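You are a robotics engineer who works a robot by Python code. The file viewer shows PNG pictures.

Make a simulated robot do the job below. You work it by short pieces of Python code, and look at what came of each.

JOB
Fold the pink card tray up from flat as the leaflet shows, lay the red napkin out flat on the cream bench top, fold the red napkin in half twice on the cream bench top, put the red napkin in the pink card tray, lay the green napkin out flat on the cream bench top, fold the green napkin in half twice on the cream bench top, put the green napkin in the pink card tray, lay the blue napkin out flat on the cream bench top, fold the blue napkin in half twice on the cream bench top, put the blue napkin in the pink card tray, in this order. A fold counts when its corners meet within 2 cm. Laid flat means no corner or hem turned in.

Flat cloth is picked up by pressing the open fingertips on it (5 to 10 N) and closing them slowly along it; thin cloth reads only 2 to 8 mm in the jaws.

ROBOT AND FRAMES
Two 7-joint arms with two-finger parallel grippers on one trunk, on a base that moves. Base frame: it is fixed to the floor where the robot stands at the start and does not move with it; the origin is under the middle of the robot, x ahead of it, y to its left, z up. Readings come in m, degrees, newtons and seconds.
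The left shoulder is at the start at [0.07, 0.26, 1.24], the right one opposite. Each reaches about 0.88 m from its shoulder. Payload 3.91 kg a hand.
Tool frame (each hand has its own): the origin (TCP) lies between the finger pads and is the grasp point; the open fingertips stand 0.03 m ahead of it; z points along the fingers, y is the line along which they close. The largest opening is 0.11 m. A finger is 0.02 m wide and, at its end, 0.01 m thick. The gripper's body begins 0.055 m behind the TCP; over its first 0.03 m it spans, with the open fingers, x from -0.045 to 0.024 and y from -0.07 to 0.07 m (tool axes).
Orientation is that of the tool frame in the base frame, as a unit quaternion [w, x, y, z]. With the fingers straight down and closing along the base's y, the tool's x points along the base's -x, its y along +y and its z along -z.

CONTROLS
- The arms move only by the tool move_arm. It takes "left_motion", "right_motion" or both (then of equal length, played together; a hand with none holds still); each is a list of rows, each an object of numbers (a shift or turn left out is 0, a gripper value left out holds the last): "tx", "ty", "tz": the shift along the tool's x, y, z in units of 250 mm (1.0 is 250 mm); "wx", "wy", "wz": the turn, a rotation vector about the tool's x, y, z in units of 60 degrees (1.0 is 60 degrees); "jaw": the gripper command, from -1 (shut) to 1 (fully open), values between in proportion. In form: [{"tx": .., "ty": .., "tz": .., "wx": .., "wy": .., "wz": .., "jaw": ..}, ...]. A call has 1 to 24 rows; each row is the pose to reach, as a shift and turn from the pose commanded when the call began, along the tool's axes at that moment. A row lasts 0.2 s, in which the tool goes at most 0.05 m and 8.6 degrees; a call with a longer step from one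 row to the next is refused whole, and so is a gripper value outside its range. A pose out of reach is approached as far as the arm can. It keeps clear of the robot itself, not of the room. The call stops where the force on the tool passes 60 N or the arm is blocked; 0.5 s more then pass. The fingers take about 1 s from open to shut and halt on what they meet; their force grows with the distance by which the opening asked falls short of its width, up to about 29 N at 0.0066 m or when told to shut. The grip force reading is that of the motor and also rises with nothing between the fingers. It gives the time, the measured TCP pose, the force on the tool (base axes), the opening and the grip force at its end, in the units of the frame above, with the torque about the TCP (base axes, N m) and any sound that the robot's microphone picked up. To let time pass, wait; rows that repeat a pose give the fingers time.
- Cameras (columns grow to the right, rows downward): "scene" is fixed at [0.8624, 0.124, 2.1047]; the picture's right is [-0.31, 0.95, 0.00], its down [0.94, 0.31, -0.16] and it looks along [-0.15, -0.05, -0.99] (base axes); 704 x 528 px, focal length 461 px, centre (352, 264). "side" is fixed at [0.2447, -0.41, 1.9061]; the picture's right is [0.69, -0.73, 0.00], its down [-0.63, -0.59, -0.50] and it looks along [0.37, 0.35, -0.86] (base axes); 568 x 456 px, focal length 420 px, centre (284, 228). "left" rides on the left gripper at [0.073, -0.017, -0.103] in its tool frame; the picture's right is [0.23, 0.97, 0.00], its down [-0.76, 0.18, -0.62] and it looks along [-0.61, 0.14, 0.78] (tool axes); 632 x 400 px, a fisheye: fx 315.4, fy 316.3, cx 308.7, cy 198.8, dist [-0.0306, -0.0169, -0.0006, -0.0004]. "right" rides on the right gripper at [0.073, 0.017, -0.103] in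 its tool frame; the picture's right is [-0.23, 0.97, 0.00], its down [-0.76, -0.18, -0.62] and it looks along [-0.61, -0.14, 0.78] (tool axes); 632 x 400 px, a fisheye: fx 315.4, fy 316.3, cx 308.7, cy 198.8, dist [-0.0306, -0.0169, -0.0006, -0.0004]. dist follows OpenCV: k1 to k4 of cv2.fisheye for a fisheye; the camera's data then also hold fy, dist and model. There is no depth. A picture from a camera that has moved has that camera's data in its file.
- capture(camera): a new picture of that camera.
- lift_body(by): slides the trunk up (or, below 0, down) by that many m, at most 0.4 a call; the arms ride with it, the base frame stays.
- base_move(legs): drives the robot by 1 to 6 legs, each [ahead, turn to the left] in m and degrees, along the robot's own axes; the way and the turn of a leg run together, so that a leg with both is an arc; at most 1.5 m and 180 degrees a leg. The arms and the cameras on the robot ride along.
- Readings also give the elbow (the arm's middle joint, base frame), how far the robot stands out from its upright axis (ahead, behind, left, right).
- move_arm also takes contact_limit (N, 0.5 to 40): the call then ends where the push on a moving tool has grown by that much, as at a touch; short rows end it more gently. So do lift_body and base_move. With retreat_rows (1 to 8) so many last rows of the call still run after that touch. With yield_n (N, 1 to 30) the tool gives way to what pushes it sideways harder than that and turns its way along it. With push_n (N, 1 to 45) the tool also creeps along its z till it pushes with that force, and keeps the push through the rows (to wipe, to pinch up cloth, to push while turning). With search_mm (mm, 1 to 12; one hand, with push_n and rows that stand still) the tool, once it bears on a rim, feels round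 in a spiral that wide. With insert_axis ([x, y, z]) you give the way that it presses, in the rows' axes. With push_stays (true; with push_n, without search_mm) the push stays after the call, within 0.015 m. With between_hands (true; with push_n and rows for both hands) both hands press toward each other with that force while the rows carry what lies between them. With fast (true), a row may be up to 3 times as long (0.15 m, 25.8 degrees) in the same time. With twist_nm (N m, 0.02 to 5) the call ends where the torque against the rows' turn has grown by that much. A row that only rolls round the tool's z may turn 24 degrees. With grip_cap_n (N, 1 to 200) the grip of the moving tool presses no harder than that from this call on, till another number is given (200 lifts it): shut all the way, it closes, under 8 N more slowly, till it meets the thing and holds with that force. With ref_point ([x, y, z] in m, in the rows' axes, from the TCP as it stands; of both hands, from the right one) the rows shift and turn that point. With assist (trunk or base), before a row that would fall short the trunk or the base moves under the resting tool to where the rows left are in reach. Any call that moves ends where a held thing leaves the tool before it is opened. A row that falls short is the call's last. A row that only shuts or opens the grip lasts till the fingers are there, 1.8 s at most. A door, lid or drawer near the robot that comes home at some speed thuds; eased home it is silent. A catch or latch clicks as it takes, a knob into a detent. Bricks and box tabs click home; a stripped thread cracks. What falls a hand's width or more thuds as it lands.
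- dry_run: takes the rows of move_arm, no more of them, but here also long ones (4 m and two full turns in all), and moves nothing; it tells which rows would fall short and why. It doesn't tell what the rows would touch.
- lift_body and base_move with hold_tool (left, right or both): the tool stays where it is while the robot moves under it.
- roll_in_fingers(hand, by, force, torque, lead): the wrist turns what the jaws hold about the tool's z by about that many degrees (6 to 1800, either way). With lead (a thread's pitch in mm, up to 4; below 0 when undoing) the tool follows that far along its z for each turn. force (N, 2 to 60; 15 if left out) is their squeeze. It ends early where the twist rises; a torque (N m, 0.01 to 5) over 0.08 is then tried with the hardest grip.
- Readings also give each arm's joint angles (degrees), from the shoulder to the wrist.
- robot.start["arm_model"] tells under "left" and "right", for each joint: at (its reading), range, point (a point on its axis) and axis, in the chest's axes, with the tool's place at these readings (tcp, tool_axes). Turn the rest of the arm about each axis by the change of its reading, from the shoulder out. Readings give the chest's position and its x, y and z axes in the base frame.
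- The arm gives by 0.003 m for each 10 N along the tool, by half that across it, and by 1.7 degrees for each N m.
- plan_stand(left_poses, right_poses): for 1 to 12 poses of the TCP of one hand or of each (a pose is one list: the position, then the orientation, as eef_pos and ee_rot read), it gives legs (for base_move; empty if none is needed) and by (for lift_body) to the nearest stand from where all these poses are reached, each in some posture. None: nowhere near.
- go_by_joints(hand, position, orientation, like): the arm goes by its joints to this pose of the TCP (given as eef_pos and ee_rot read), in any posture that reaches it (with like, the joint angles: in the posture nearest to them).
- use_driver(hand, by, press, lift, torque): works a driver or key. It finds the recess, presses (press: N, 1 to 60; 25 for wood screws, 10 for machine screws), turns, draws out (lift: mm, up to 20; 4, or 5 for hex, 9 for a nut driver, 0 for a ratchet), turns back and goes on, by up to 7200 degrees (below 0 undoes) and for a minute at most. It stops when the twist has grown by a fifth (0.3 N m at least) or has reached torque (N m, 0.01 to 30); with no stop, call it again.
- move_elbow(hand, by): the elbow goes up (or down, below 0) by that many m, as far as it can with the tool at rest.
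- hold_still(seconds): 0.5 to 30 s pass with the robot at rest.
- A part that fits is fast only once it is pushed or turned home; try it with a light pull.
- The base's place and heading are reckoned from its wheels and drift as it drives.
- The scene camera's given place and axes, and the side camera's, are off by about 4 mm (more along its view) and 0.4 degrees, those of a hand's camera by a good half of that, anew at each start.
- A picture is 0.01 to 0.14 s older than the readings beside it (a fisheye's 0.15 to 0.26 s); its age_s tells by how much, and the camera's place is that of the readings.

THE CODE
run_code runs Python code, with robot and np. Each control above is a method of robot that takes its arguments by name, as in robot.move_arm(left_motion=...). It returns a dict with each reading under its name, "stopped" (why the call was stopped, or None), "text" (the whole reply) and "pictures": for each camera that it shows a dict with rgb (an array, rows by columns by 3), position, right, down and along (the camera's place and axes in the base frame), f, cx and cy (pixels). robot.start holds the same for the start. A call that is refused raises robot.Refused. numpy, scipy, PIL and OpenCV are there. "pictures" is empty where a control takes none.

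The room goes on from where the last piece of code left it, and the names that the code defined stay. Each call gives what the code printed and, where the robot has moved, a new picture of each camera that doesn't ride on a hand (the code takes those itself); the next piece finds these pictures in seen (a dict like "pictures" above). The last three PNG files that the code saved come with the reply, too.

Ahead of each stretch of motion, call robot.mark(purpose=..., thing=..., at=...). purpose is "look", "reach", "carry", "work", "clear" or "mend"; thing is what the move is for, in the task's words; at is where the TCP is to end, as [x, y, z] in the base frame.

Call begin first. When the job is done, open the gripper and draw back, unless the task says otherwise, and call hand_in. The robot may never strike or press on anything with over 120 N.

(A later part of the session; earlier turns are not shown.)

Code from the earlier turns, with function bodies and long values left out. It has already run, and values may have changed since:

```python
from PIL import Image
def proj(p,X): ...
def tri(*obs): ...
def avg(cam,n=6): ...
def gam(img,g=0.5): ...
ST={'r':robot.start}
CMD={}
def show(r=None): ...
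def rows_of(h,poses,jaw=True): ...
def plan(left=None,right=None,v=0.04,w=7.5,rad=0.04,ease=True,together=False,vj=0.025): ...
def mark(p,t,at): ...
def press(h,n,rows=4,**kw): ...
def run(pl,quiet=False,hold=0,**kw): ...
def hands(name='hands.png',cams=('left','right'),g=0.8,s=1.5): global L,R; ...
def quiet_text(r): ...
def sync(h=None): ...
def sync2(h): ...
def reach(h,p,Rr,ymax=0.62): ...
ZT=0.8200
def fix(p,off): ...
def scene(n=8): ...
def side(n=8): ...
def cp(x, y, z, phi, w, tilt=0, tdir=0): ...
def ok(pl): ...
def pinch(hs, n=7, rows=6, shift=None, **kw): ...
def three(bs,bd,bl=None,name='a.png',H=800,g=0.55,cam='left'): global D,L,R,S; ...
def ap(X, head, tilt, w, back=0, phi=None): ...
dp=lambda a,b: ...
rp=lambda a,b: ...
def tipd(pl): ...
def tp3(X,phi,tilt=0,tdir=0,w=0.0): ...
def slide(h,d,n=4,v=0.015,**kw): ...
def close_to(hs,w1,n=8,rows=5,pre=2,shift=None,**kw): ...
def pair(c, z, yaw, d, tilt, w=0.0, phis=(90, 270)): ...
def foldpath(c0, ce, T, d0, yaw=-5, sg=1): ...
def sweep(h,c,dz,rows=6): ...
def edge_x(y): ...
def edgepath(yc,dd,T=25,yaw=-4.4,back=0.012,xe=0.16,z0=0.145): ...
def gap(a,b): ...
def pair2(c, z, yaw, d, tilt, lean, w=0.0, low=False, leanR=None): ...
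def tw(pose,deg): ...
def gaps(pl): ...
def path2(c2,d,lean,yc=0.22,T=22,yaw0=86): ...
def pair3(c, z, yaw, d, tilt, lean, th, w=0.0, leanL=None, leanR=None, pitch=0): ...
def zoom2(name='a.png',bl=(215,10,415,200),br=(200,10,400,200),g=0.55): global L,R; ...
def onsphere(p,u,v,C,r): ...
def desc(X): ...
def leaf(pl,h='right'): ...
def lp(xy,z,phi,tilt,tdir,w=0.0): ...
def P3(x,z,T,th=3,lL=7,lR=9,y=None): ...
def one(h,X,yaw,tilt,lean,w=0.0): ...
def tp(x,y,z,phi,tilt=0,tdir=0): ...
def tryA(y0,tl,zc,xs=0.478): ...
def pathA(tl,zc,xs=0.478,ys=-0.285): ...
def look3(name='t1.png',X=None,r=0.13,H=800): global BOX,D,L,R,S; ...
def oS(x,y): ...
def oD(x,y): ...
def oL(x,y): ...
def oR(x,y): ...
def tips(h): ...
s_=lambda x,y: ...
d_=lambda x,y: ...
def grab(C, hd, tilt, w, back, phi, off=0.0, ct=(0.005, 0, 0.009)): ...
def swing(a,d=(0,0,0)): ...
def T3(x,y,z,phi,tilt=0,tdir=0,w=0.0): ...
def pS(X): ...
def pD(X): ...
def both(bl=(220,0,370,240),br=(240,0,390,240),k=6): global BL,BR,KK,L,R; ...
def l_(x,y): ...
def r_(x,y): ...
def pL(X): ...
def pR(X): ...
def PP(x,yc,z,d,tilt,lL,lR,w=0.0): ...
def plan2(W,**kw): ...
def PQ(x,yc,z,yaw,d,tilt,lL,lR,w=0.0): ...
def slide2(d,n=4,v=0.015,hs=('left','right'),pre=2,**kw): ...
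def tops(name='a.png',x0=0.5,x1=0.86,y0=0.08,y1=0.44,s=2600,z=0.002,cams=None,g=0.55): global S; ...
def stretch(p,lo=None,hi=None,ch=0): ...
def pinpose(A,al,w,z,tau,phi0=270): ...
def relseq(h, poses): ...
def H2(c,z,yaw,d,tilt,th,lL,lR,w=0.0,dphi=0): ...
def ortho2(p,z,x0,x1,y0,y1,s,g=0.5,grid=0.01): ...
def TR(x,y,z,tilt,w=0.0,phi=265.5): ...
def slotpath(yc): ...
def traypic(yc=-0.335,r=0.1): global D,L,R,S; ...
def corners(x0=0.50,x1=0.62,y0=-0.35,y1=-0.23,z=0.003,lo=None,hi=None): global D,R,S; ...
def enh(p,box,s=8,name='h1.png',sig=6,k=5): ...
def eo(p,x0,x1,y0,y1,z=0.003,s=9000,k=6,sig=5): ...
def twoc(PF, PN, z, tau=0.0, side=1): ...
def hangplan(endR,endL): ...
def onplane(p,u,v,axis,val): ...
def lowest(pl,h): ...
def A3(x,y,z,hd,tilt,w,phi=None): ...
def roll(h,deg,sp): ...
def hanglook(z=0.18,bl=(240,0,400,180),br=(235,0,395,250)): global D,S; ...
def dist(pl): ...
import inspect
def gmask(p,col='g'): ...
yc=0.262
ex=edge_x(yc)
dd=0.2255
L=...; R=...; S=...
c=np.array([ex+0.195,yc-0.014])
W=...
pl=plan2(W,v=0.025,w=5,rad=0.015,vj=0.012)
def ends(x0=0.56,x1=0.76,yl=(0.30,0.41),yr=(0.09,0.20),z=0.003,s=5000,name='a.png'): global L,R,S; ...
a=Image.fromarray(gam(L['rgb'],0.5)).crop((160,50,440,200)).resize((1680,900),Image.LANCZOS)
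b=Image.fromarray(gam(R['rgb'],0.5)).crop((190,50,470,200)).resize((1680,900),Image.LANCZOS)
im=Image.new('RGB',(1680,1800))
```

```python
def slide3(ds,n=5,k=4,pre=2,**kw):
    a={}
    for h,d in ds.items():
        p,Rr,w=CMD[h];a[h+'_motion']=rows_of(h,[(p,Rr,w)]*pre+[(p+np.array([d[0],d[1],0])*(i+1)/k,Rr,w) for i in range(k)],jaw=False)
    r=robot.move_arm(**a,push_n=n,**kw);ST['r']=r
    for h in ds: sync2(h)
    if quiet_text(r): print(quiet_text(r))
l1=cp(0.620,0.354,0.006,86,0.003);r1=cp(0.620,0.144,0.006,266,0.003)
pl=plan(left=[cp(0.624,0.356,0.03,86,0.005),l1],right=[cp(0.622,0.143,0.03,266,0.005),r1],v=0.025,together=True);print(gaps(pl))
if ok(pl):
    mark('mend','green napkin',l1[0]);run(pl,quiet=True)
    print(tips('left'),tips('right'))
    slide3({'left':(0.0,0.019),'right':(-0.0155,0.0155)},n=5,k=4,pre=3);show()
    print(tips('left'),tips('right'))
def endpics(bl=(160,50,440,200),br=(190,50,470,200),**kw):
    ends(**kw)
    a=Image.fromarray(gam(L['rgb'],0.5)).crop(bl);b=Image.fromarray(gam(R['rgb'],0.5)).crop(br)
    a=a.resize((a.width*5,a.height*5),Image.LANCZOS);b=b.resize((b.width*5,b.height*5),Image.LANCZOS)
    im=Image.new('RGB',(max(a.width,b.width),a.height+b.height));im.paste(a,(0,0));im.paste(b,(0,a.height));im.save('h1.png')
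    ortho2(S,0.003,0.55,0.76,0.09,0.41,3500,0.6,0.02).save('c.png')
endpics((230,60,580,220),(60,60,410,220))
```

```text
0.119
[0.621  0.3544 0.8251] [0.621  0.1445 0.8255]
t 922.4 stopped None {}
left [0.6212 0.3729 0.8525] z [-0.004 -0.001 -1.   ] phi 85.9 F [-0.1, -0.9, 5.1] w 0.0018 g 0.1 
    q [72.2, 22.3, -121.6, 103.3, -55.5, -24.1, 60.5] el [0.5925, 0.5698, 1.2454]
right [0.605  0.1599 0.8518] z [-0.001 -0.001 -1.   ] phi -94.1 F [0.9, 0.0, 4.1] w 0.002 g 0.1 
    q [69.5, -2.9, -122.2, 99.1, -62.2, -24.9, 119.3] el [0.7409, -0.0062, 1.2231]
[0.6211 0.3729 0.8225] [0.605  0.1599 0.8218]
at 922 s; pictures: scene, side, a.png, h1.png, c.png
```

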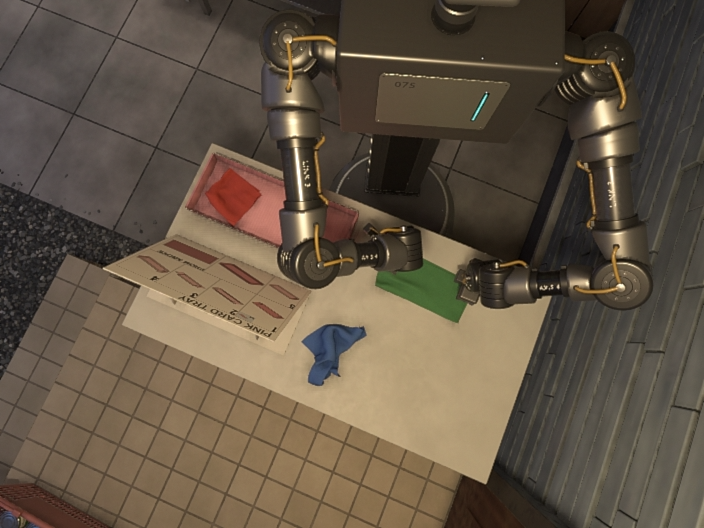

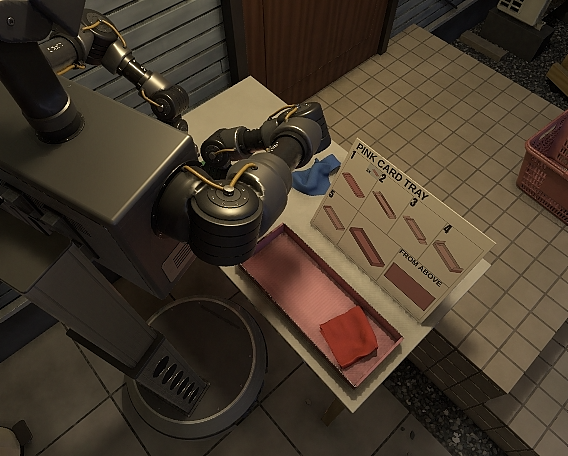

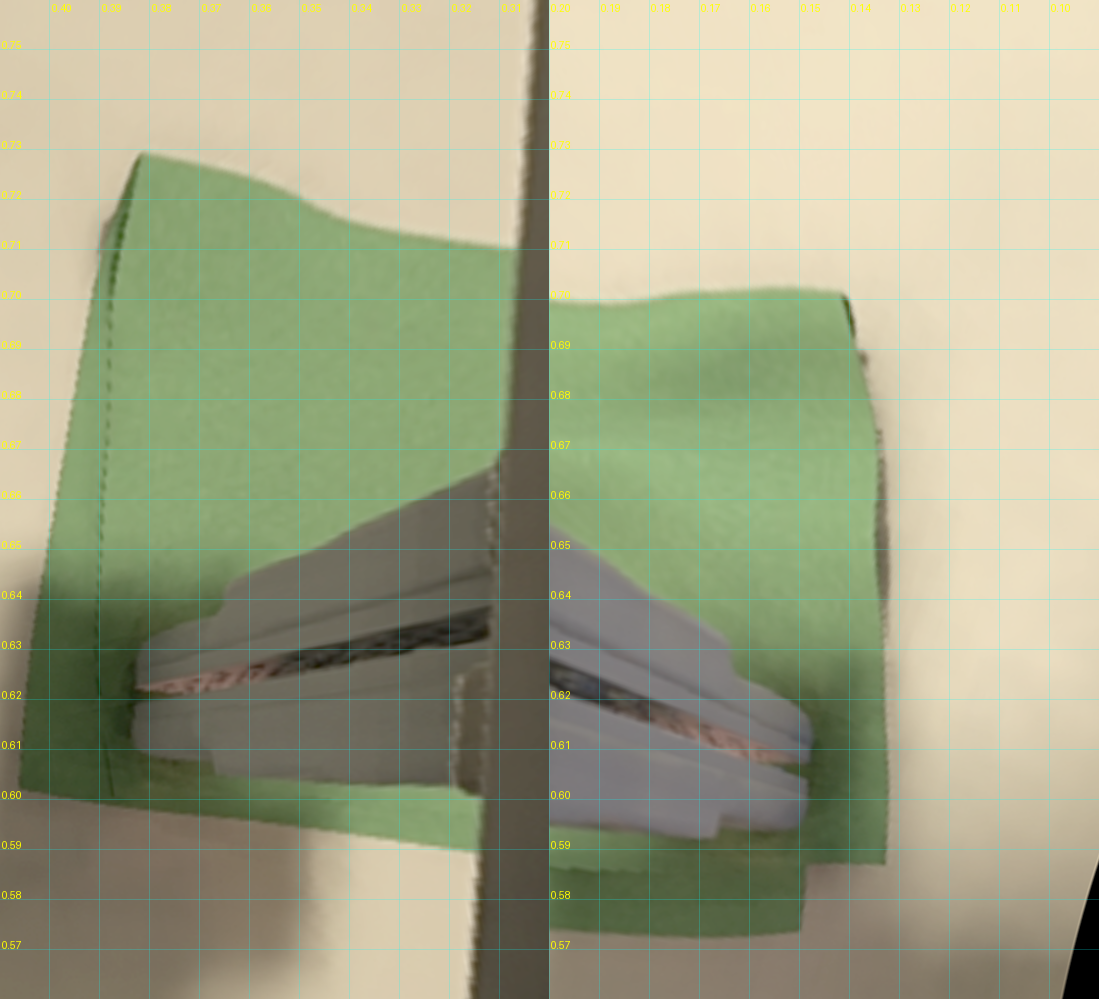

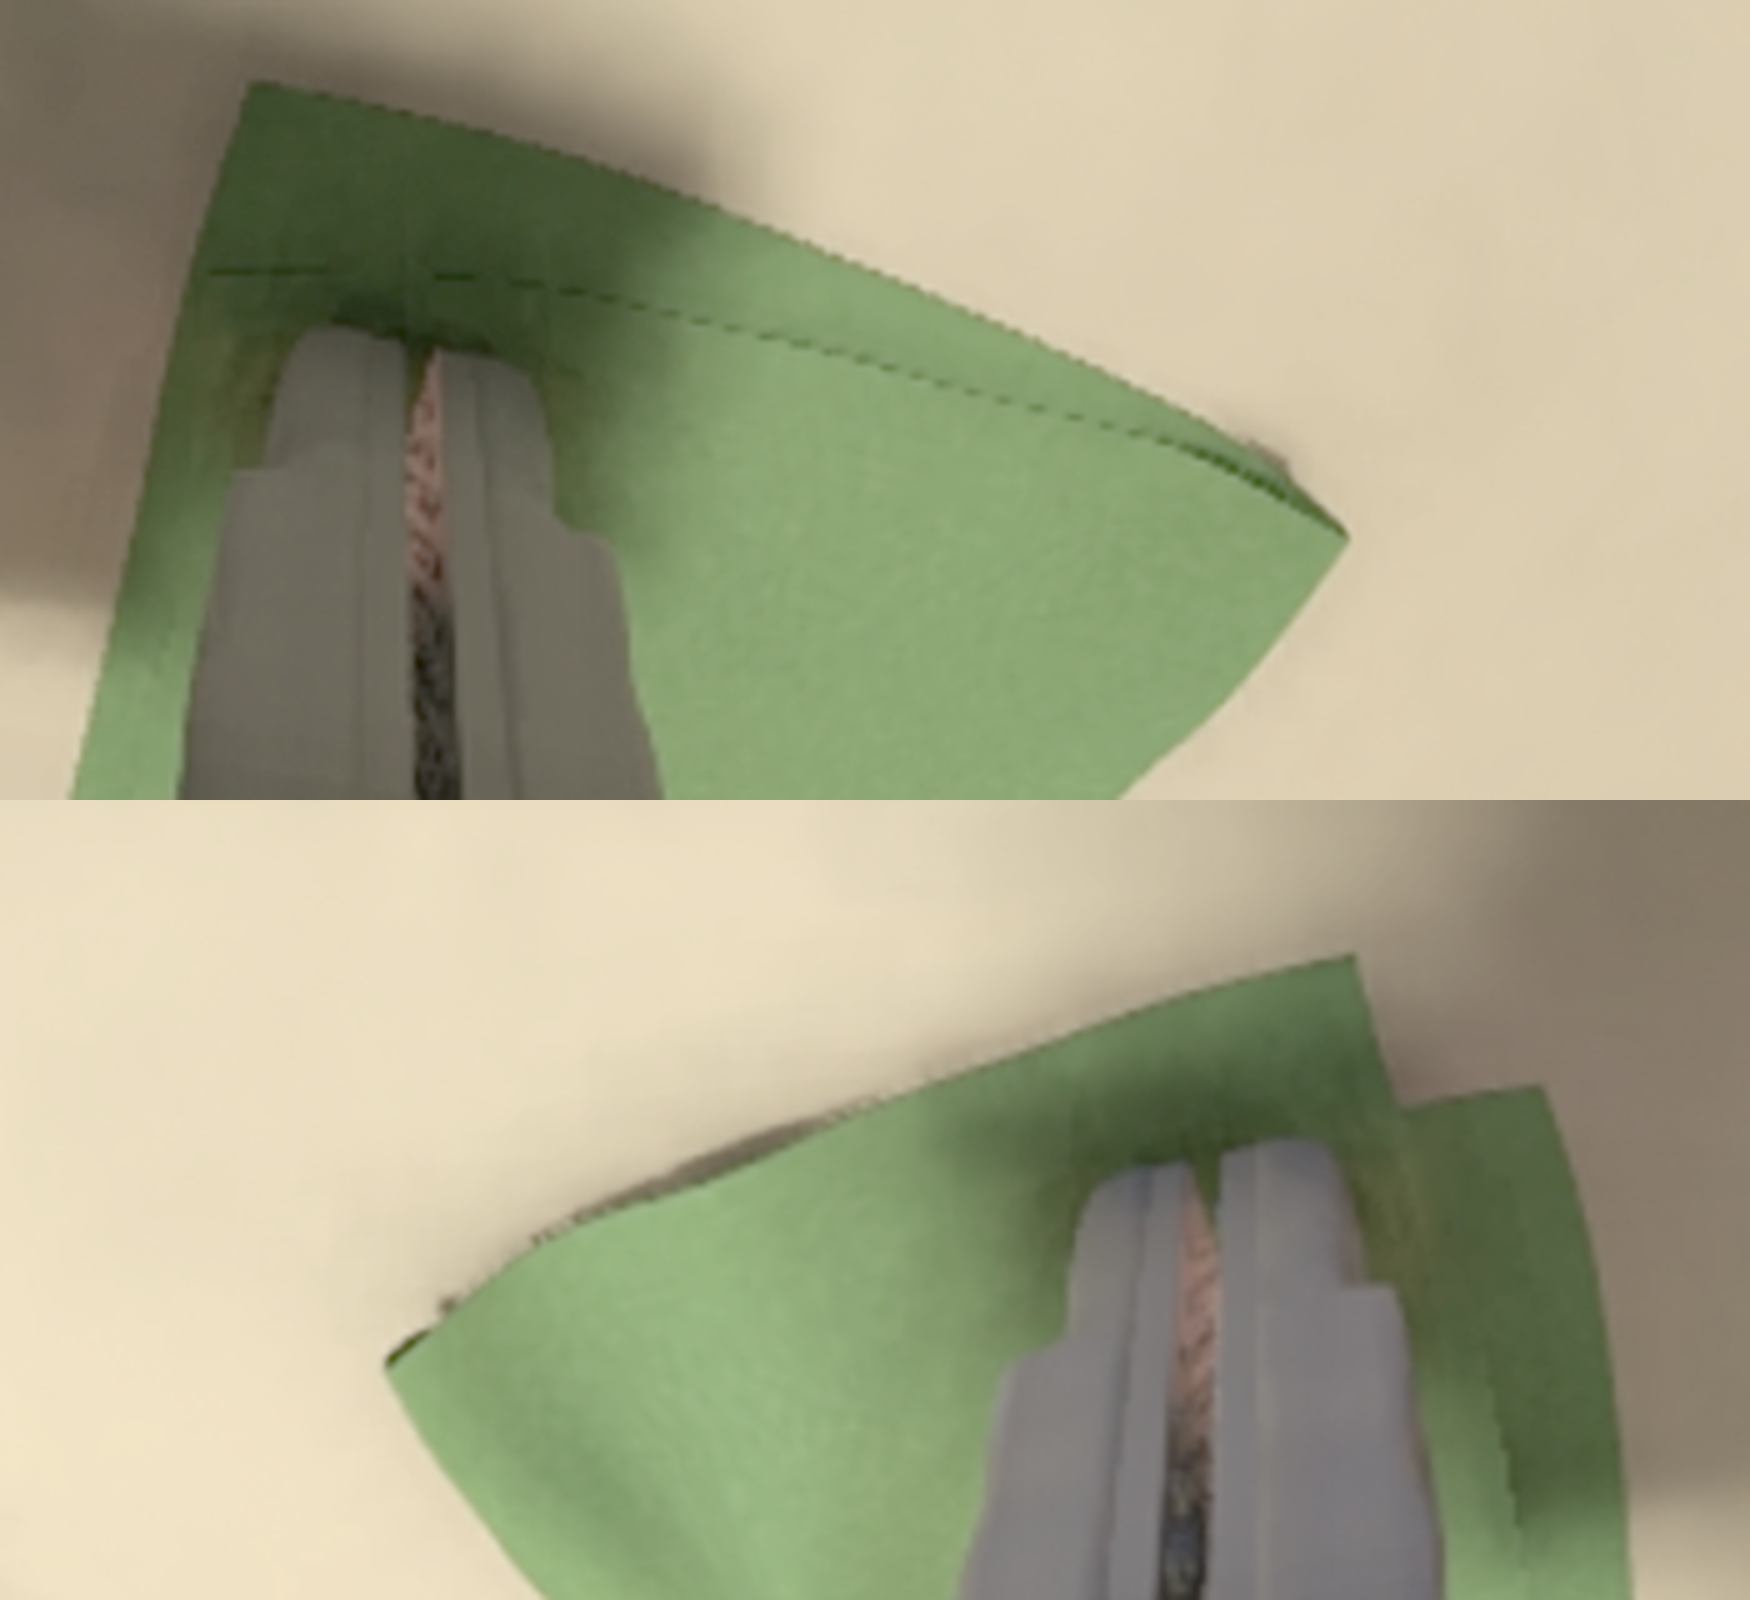

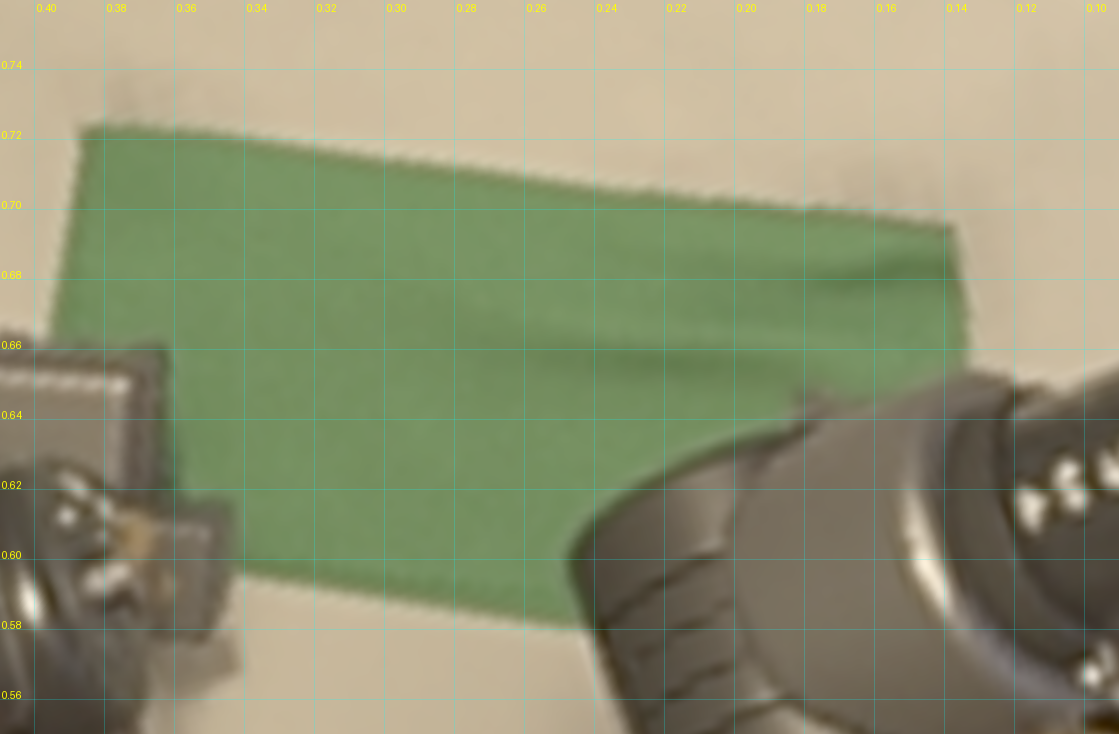

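```python
A=(0.693,0.156)
r1=pinpose(A,176,0.062,0.007,0,phi0=90)
pl=plan(right=[cp(0.607,0.16,0.018,266,0.004),pinpose((0.688,0.156),176,0.058,0.028,0,phi0=90),r1],v=0.022,rad=0.012,vj=0.022)
if ok(pl):
    mark('mend','green napkin',r1[0]);run(pl,quiet=True)
    press('right',5,3)
    print(tips('right'),ST['r']['right_contact_force'],ST['r']['right_wrist_torque'],ST['r']['left_contact_force'])
R=avg('right',10);Image.fromarray(gam(R['rgb'],0.5)).crop((110,40,520,240)).resize((1845,900),Image.LANCZOS).save('h1.png')
ortho2(R,0.003,0.55,0.73,0.10,0.22,6000,0.5,0.01).save('a.png')
```

```text
>> stops so far: 2, the hardest at 84 N
[0.6553 0.1574 0.8209] [0.2, 0.1, 1.6] [-0.04, -0.02, -0.01] [-0.8, -1.4, 5.1]
at 926 s; pictures: scene, side, h1.png, a.png
```

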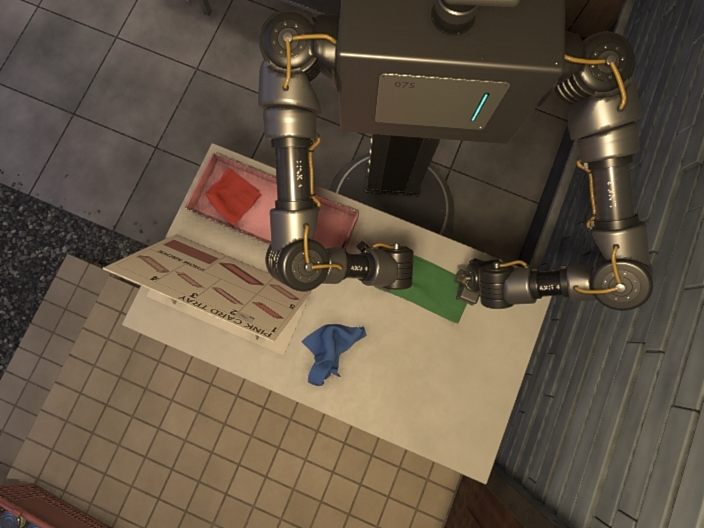

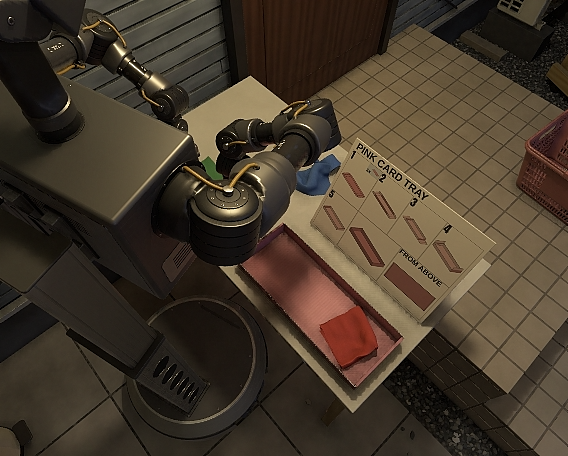

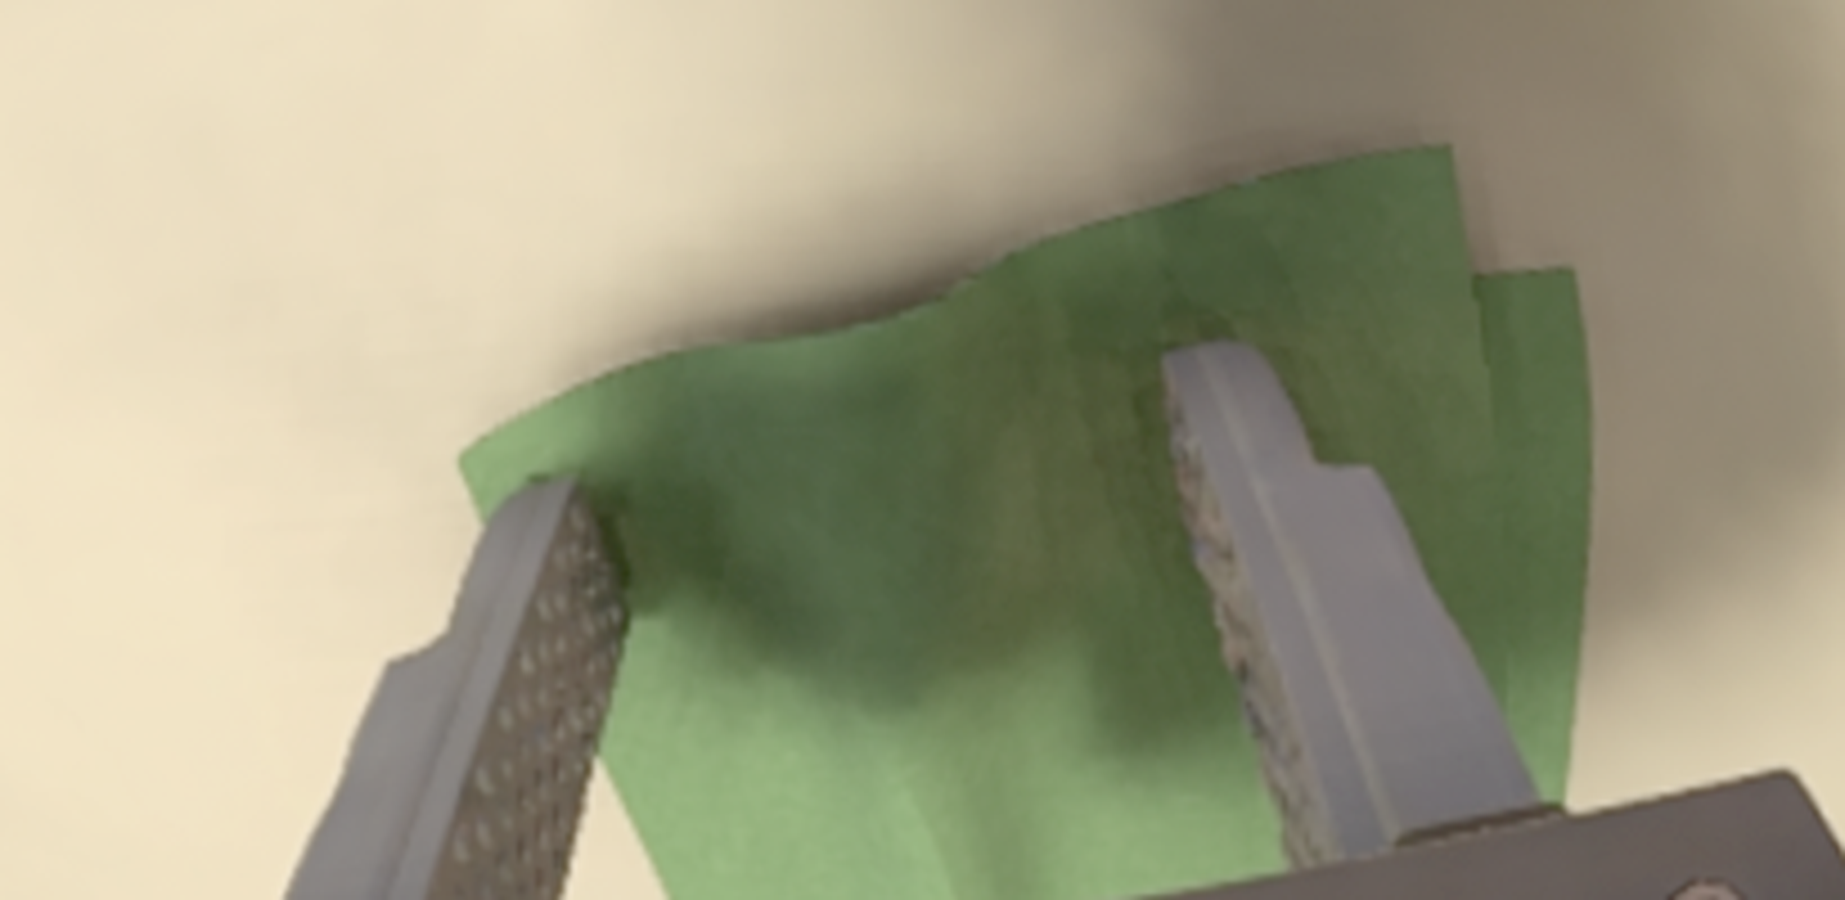

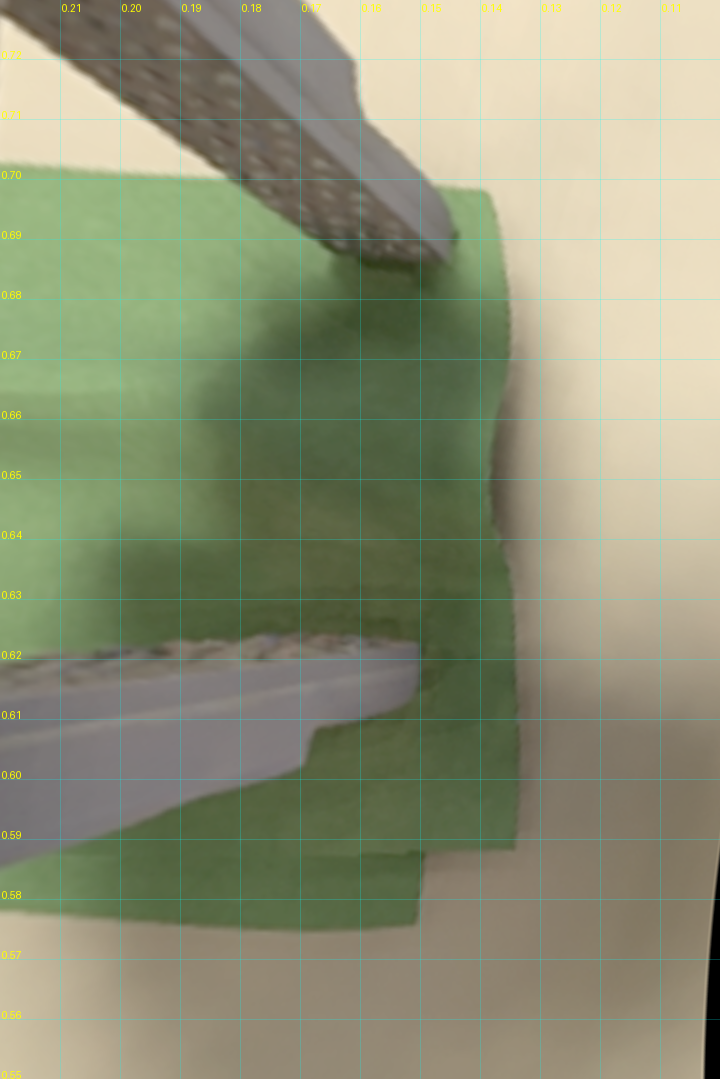

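```python
def spread(h,A,B0,B1,n=5,k=4,pre=3,phi0=90,tau=0):
    A=np.array(A);P=[]
    for i in range(k+1):
        B=np.array(B0)+(np.array(B1)-np.array(B0))*i/k;d=B-A
        P.append(pinpose(A,np.degrees(np.arctan2(d[1],d[0]))%360,np.linalg.norm(d)-0.015,0.001,tau,phi0=phi0))
    seq=relseq(h,P);seq=[tuple(CMD[h])]*pre+seq
    r=robot.move_arm(**{h+'_motion':rows_of(h,seq)},push_n=n);ST['r']=r;CMD[h][2]=seq[-1][2];sync2(h)
    if quiet_text(r): print(quiet_text(r))
u=np.array([np.cos(np.radians(176)),np.sin(np.radians(176))]);B0=np.array(A)+0.077*u
mark('mend','green napkin',[0.648,0.166,ZT+0.031])
spread('right',A,B0,B0+[-0.0135,0.016],n=5,k=4,pre=3)
print(tips('right'),ST['r']['right_contact_force'],ST['r']['right_wrist_torque'],ST['r']['right_width'])
R=avg('right',10);Image.fromarray(gam(R['rgb'],0.5)).crop((110,30,520,240)).resize((1845,945),Image.LANCZOS).save('h1.png')
ends(x0=0.55,x1=0.74,yl=(0.31,0.42),yr=(0.11,0.22))
```

```text
[0.6487 0.1665 0.8214] [1.4, -2.2, 5.8] [-0.04, 0.03, 0.03] 0.077
at 927 s; pictures: scene, side, h1.png, a.png
```

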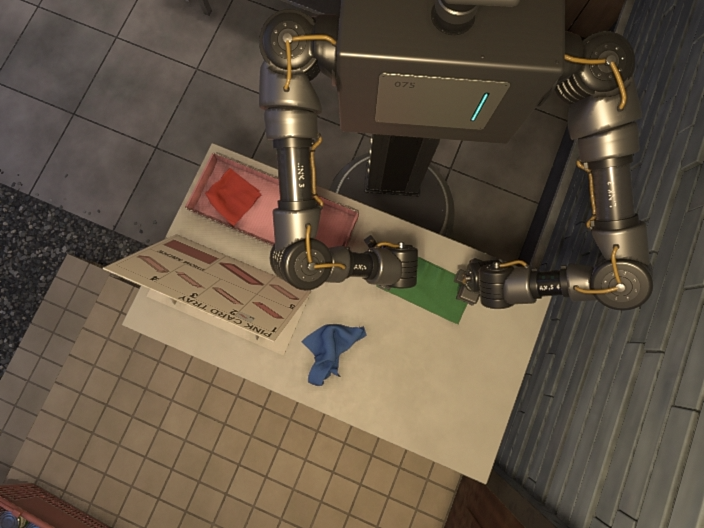

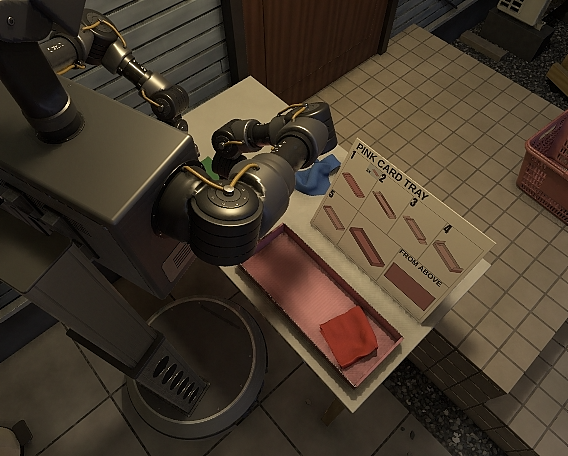

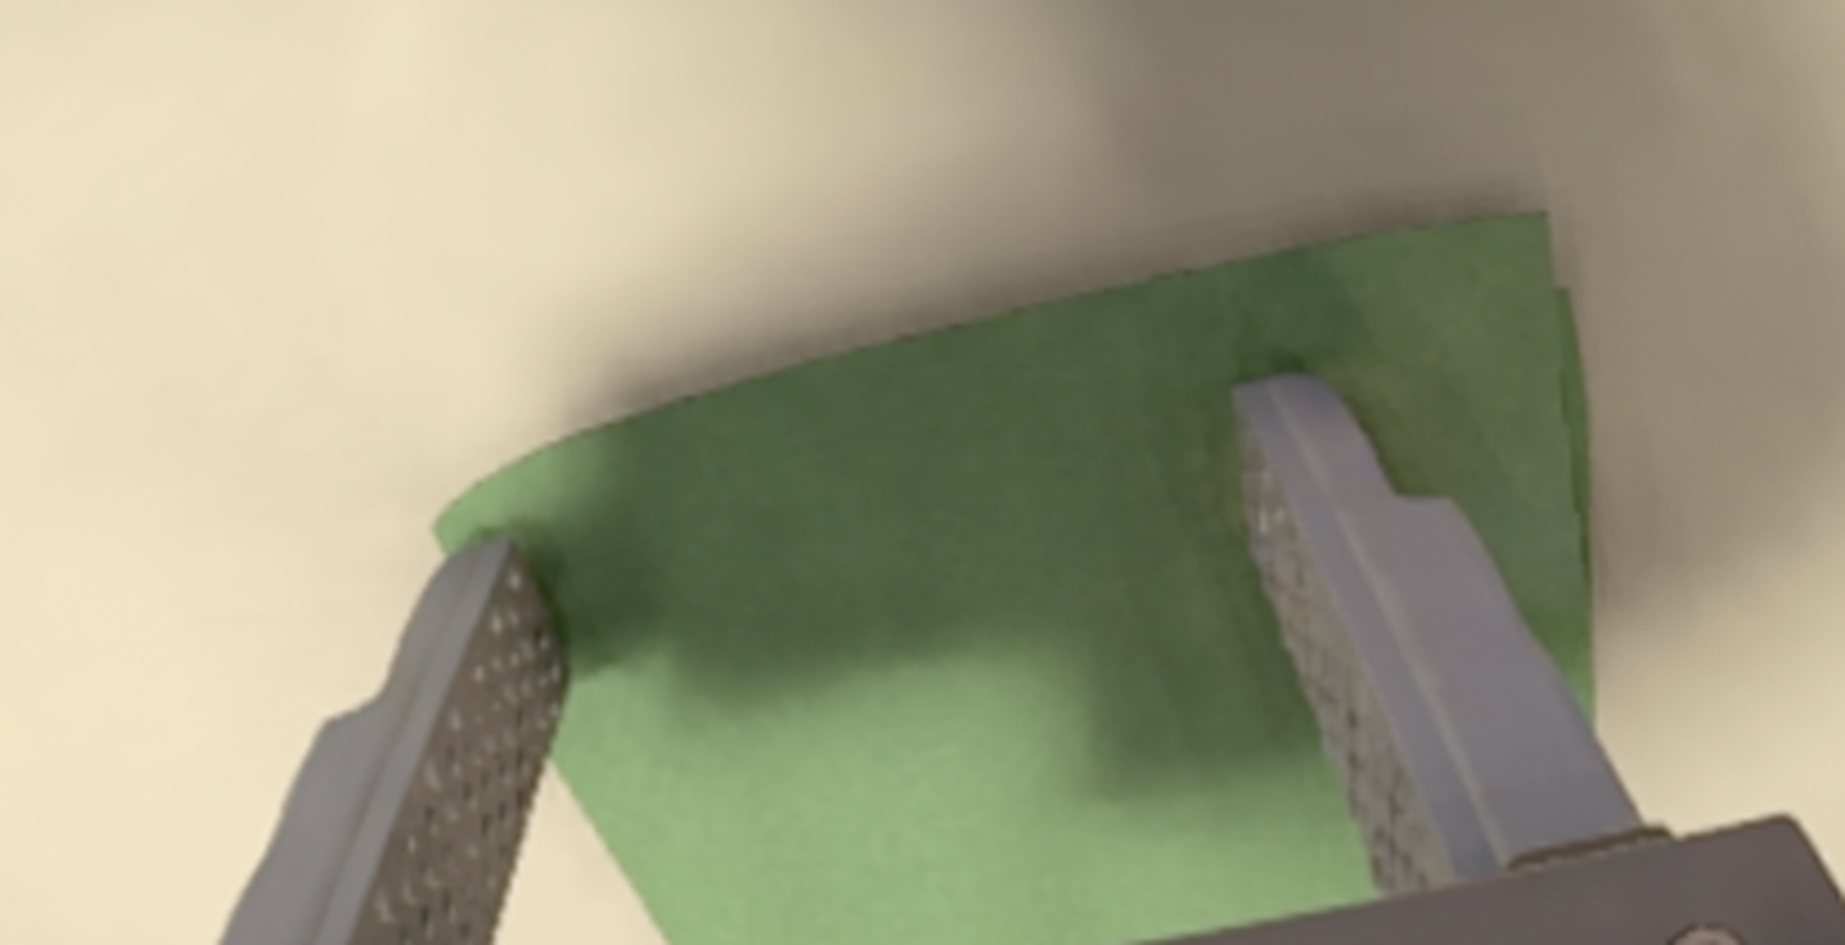

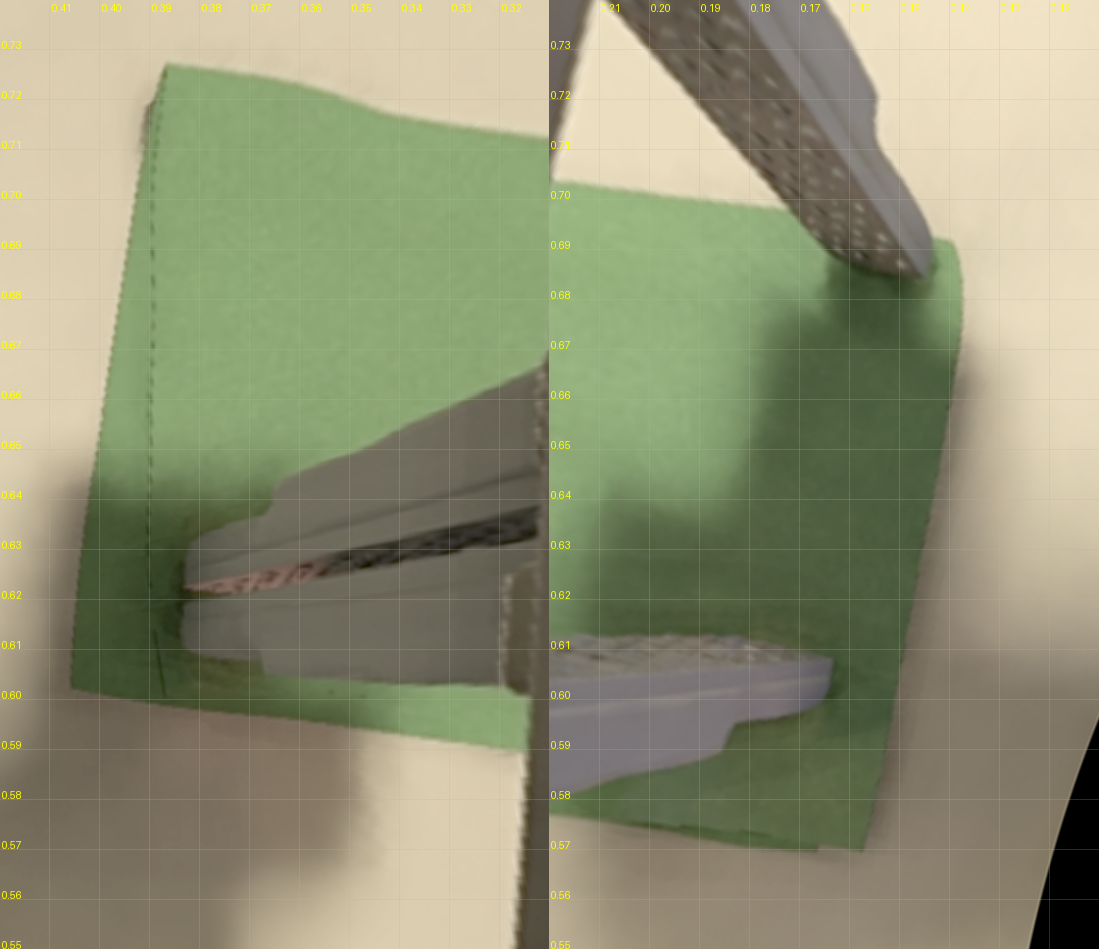

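```python
mark('mend','green napkin',CMD['left'][0]+[0.002,0.02,0])
sync2('left')
slide3({'left':(0.002,0.020)},n=4,k=4,pre=0)
print(tips('left'),ST['r']['left_contact_force'],ST['r']['right_contact_force'])
endpics((230,60,580,220),(110,30,520,240),x0=0.55,x1=0.74,yl=(0.32,0.43),yr=(0.11,0.22))
```

```text
[0.6234 0.3936 0.8221] [-0.2, -2.1, 3.3] [-0.5, -1.3, 5.7]
at 929 s; pictures: scene, side, a.png, c.png
```

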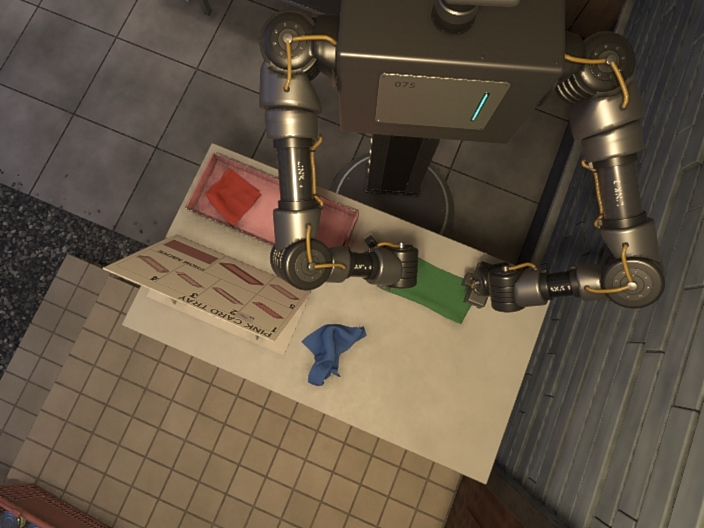

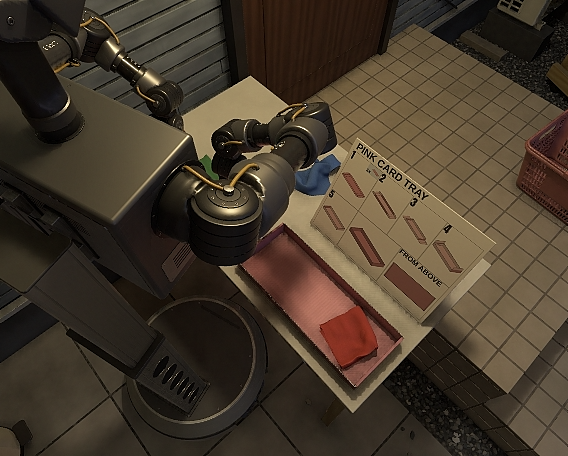

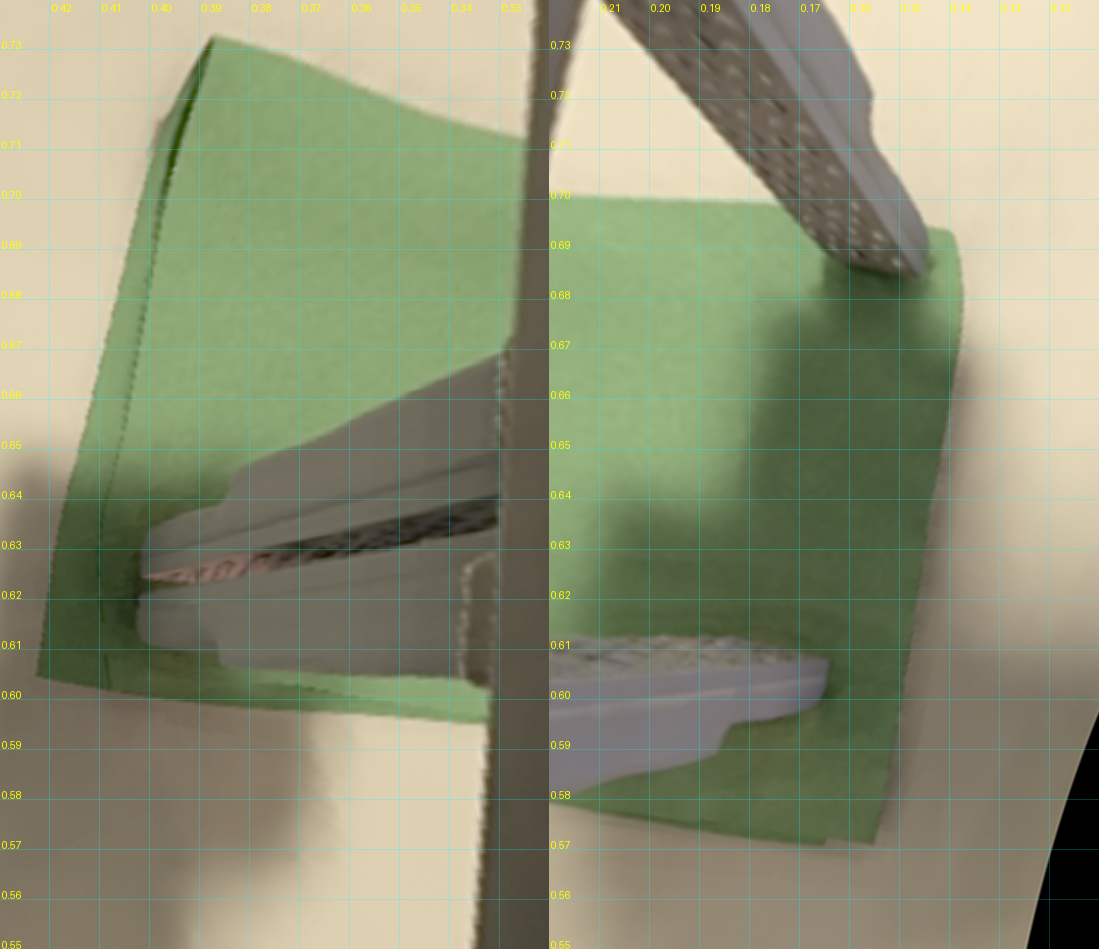

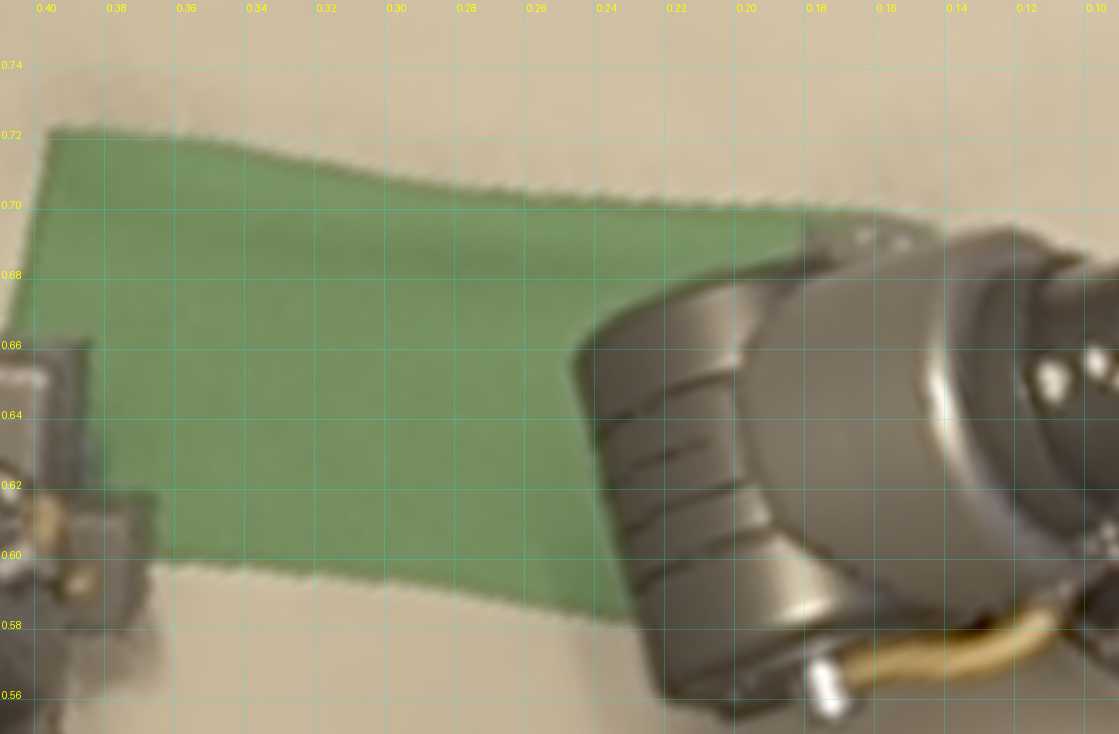

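```python
sync2('left');sync2('right')
l1=cp(0.615,0.392,0.035,170,0.03);r1=cp(0.70,0.262,0.055,352,0.056)
pl=plan(left=[cp(0.6234,0.391,0.022,86,0.004),cp(0.62,0.392,0.035,125,0.02),l1],right=[cp(0.6487,0.1665,0.022,256,0.077),cp(0.665,0.19,0.055,295,0.066),r1],v=0.03,w=8,rad=0.015,together=True)
print(gaps(pl),leaf(pl),len(pl['left']))
if ok(pl) and gaps(pl)>=0.02:
    mark('reach','green napkin',r1[0]);run(pl)
    L=avg('left',12);R=avg('right',8);S=scene(8)
    ortho2(L,0.003,0.55,0.74,0.12,0.44,5000,0.5,0.01).save('a.png')
    hands('h1.png',g=0.55,s=2)
    ortho2(S,0.003,0.55,0.76,0.10,0.44,3500,0.6,0.02).save('c.png')
```

```text
0.014 0.217 15
at 929 s; pictures: scene, side
```

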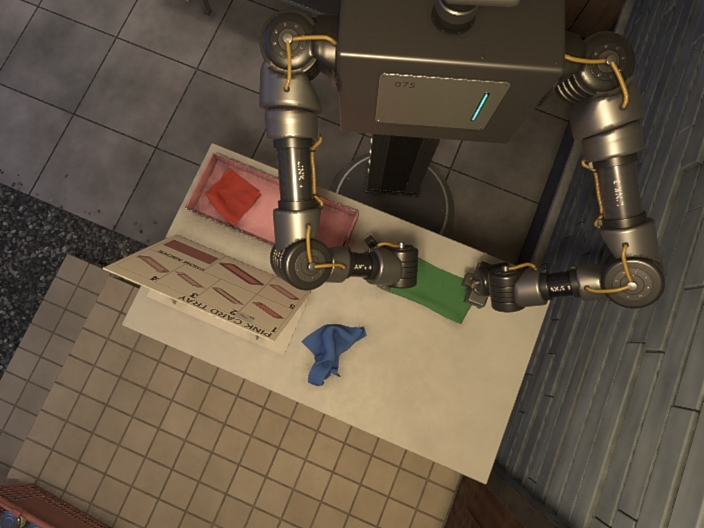

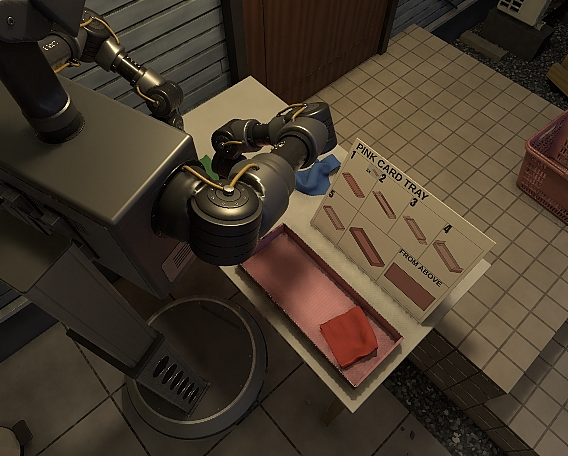

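```python
l1=cp(0.615,0.394,0.035,170,0.03);r1=cp(0.70,0.225,0.06,350,0.056)
pl=plan(left=[cp(0.6234,0.391,0.022,86,0.004),cp(0.62,0.393,0.035,125,0.02),l1],right=[cp(0.6487,0.1665,0.022,256,0.077),cp(0.665,0.18,0.055,295,0.066),r1],v=0.03,w=8,rad=0.015,together=True)
print(gaps(pl),leaf(pl),len(pl['left']))
if ok(pl) and gaps(pl)>=0.02:
    mark('reach','green napkin',r1[0]);run(pl)
    L=avg('left',12);R=avg('right',8);S=scene(8)
    ortho2(L,0.003,0.55,0.74,0.12,0.44,5000,0.5,0.01).save('a.png')
    hands('h1.png',g=0.55,s=2)
    ortho2(S,0.003,0.55,0.76,0.10,0.44,3500,0.6,0.02).save('c.png')
```

```text
0.026 0.217 15
t 932.1 stopped None {}
left [0.6147 0.3944 0.8843] z [ 0.002  0.002 -1.   ] phi 169.8 F [0.2, -0.1, 0.5] w 0.0297 g 0.0 
    q [70.0, 29.3, -110.7, 109.4, -66.3, -26.5, 144.3] el [0.5658, 0.6052, 1.2408]
right [0.7014 0.2237 0.9106] z [ 0.002 -0.    -1.   ] phi -10.3 F [-1.2, 0.2, -0.3] w 0.057 g 0.0 
    q [82.6, -8.5, -123.2, 85.3, -57.6, -4.7, 28.3] el [0.7471, 0.0302, 1.3064]
at 932 s; pictures: scene, side, a.png, h1.png, c.png
```

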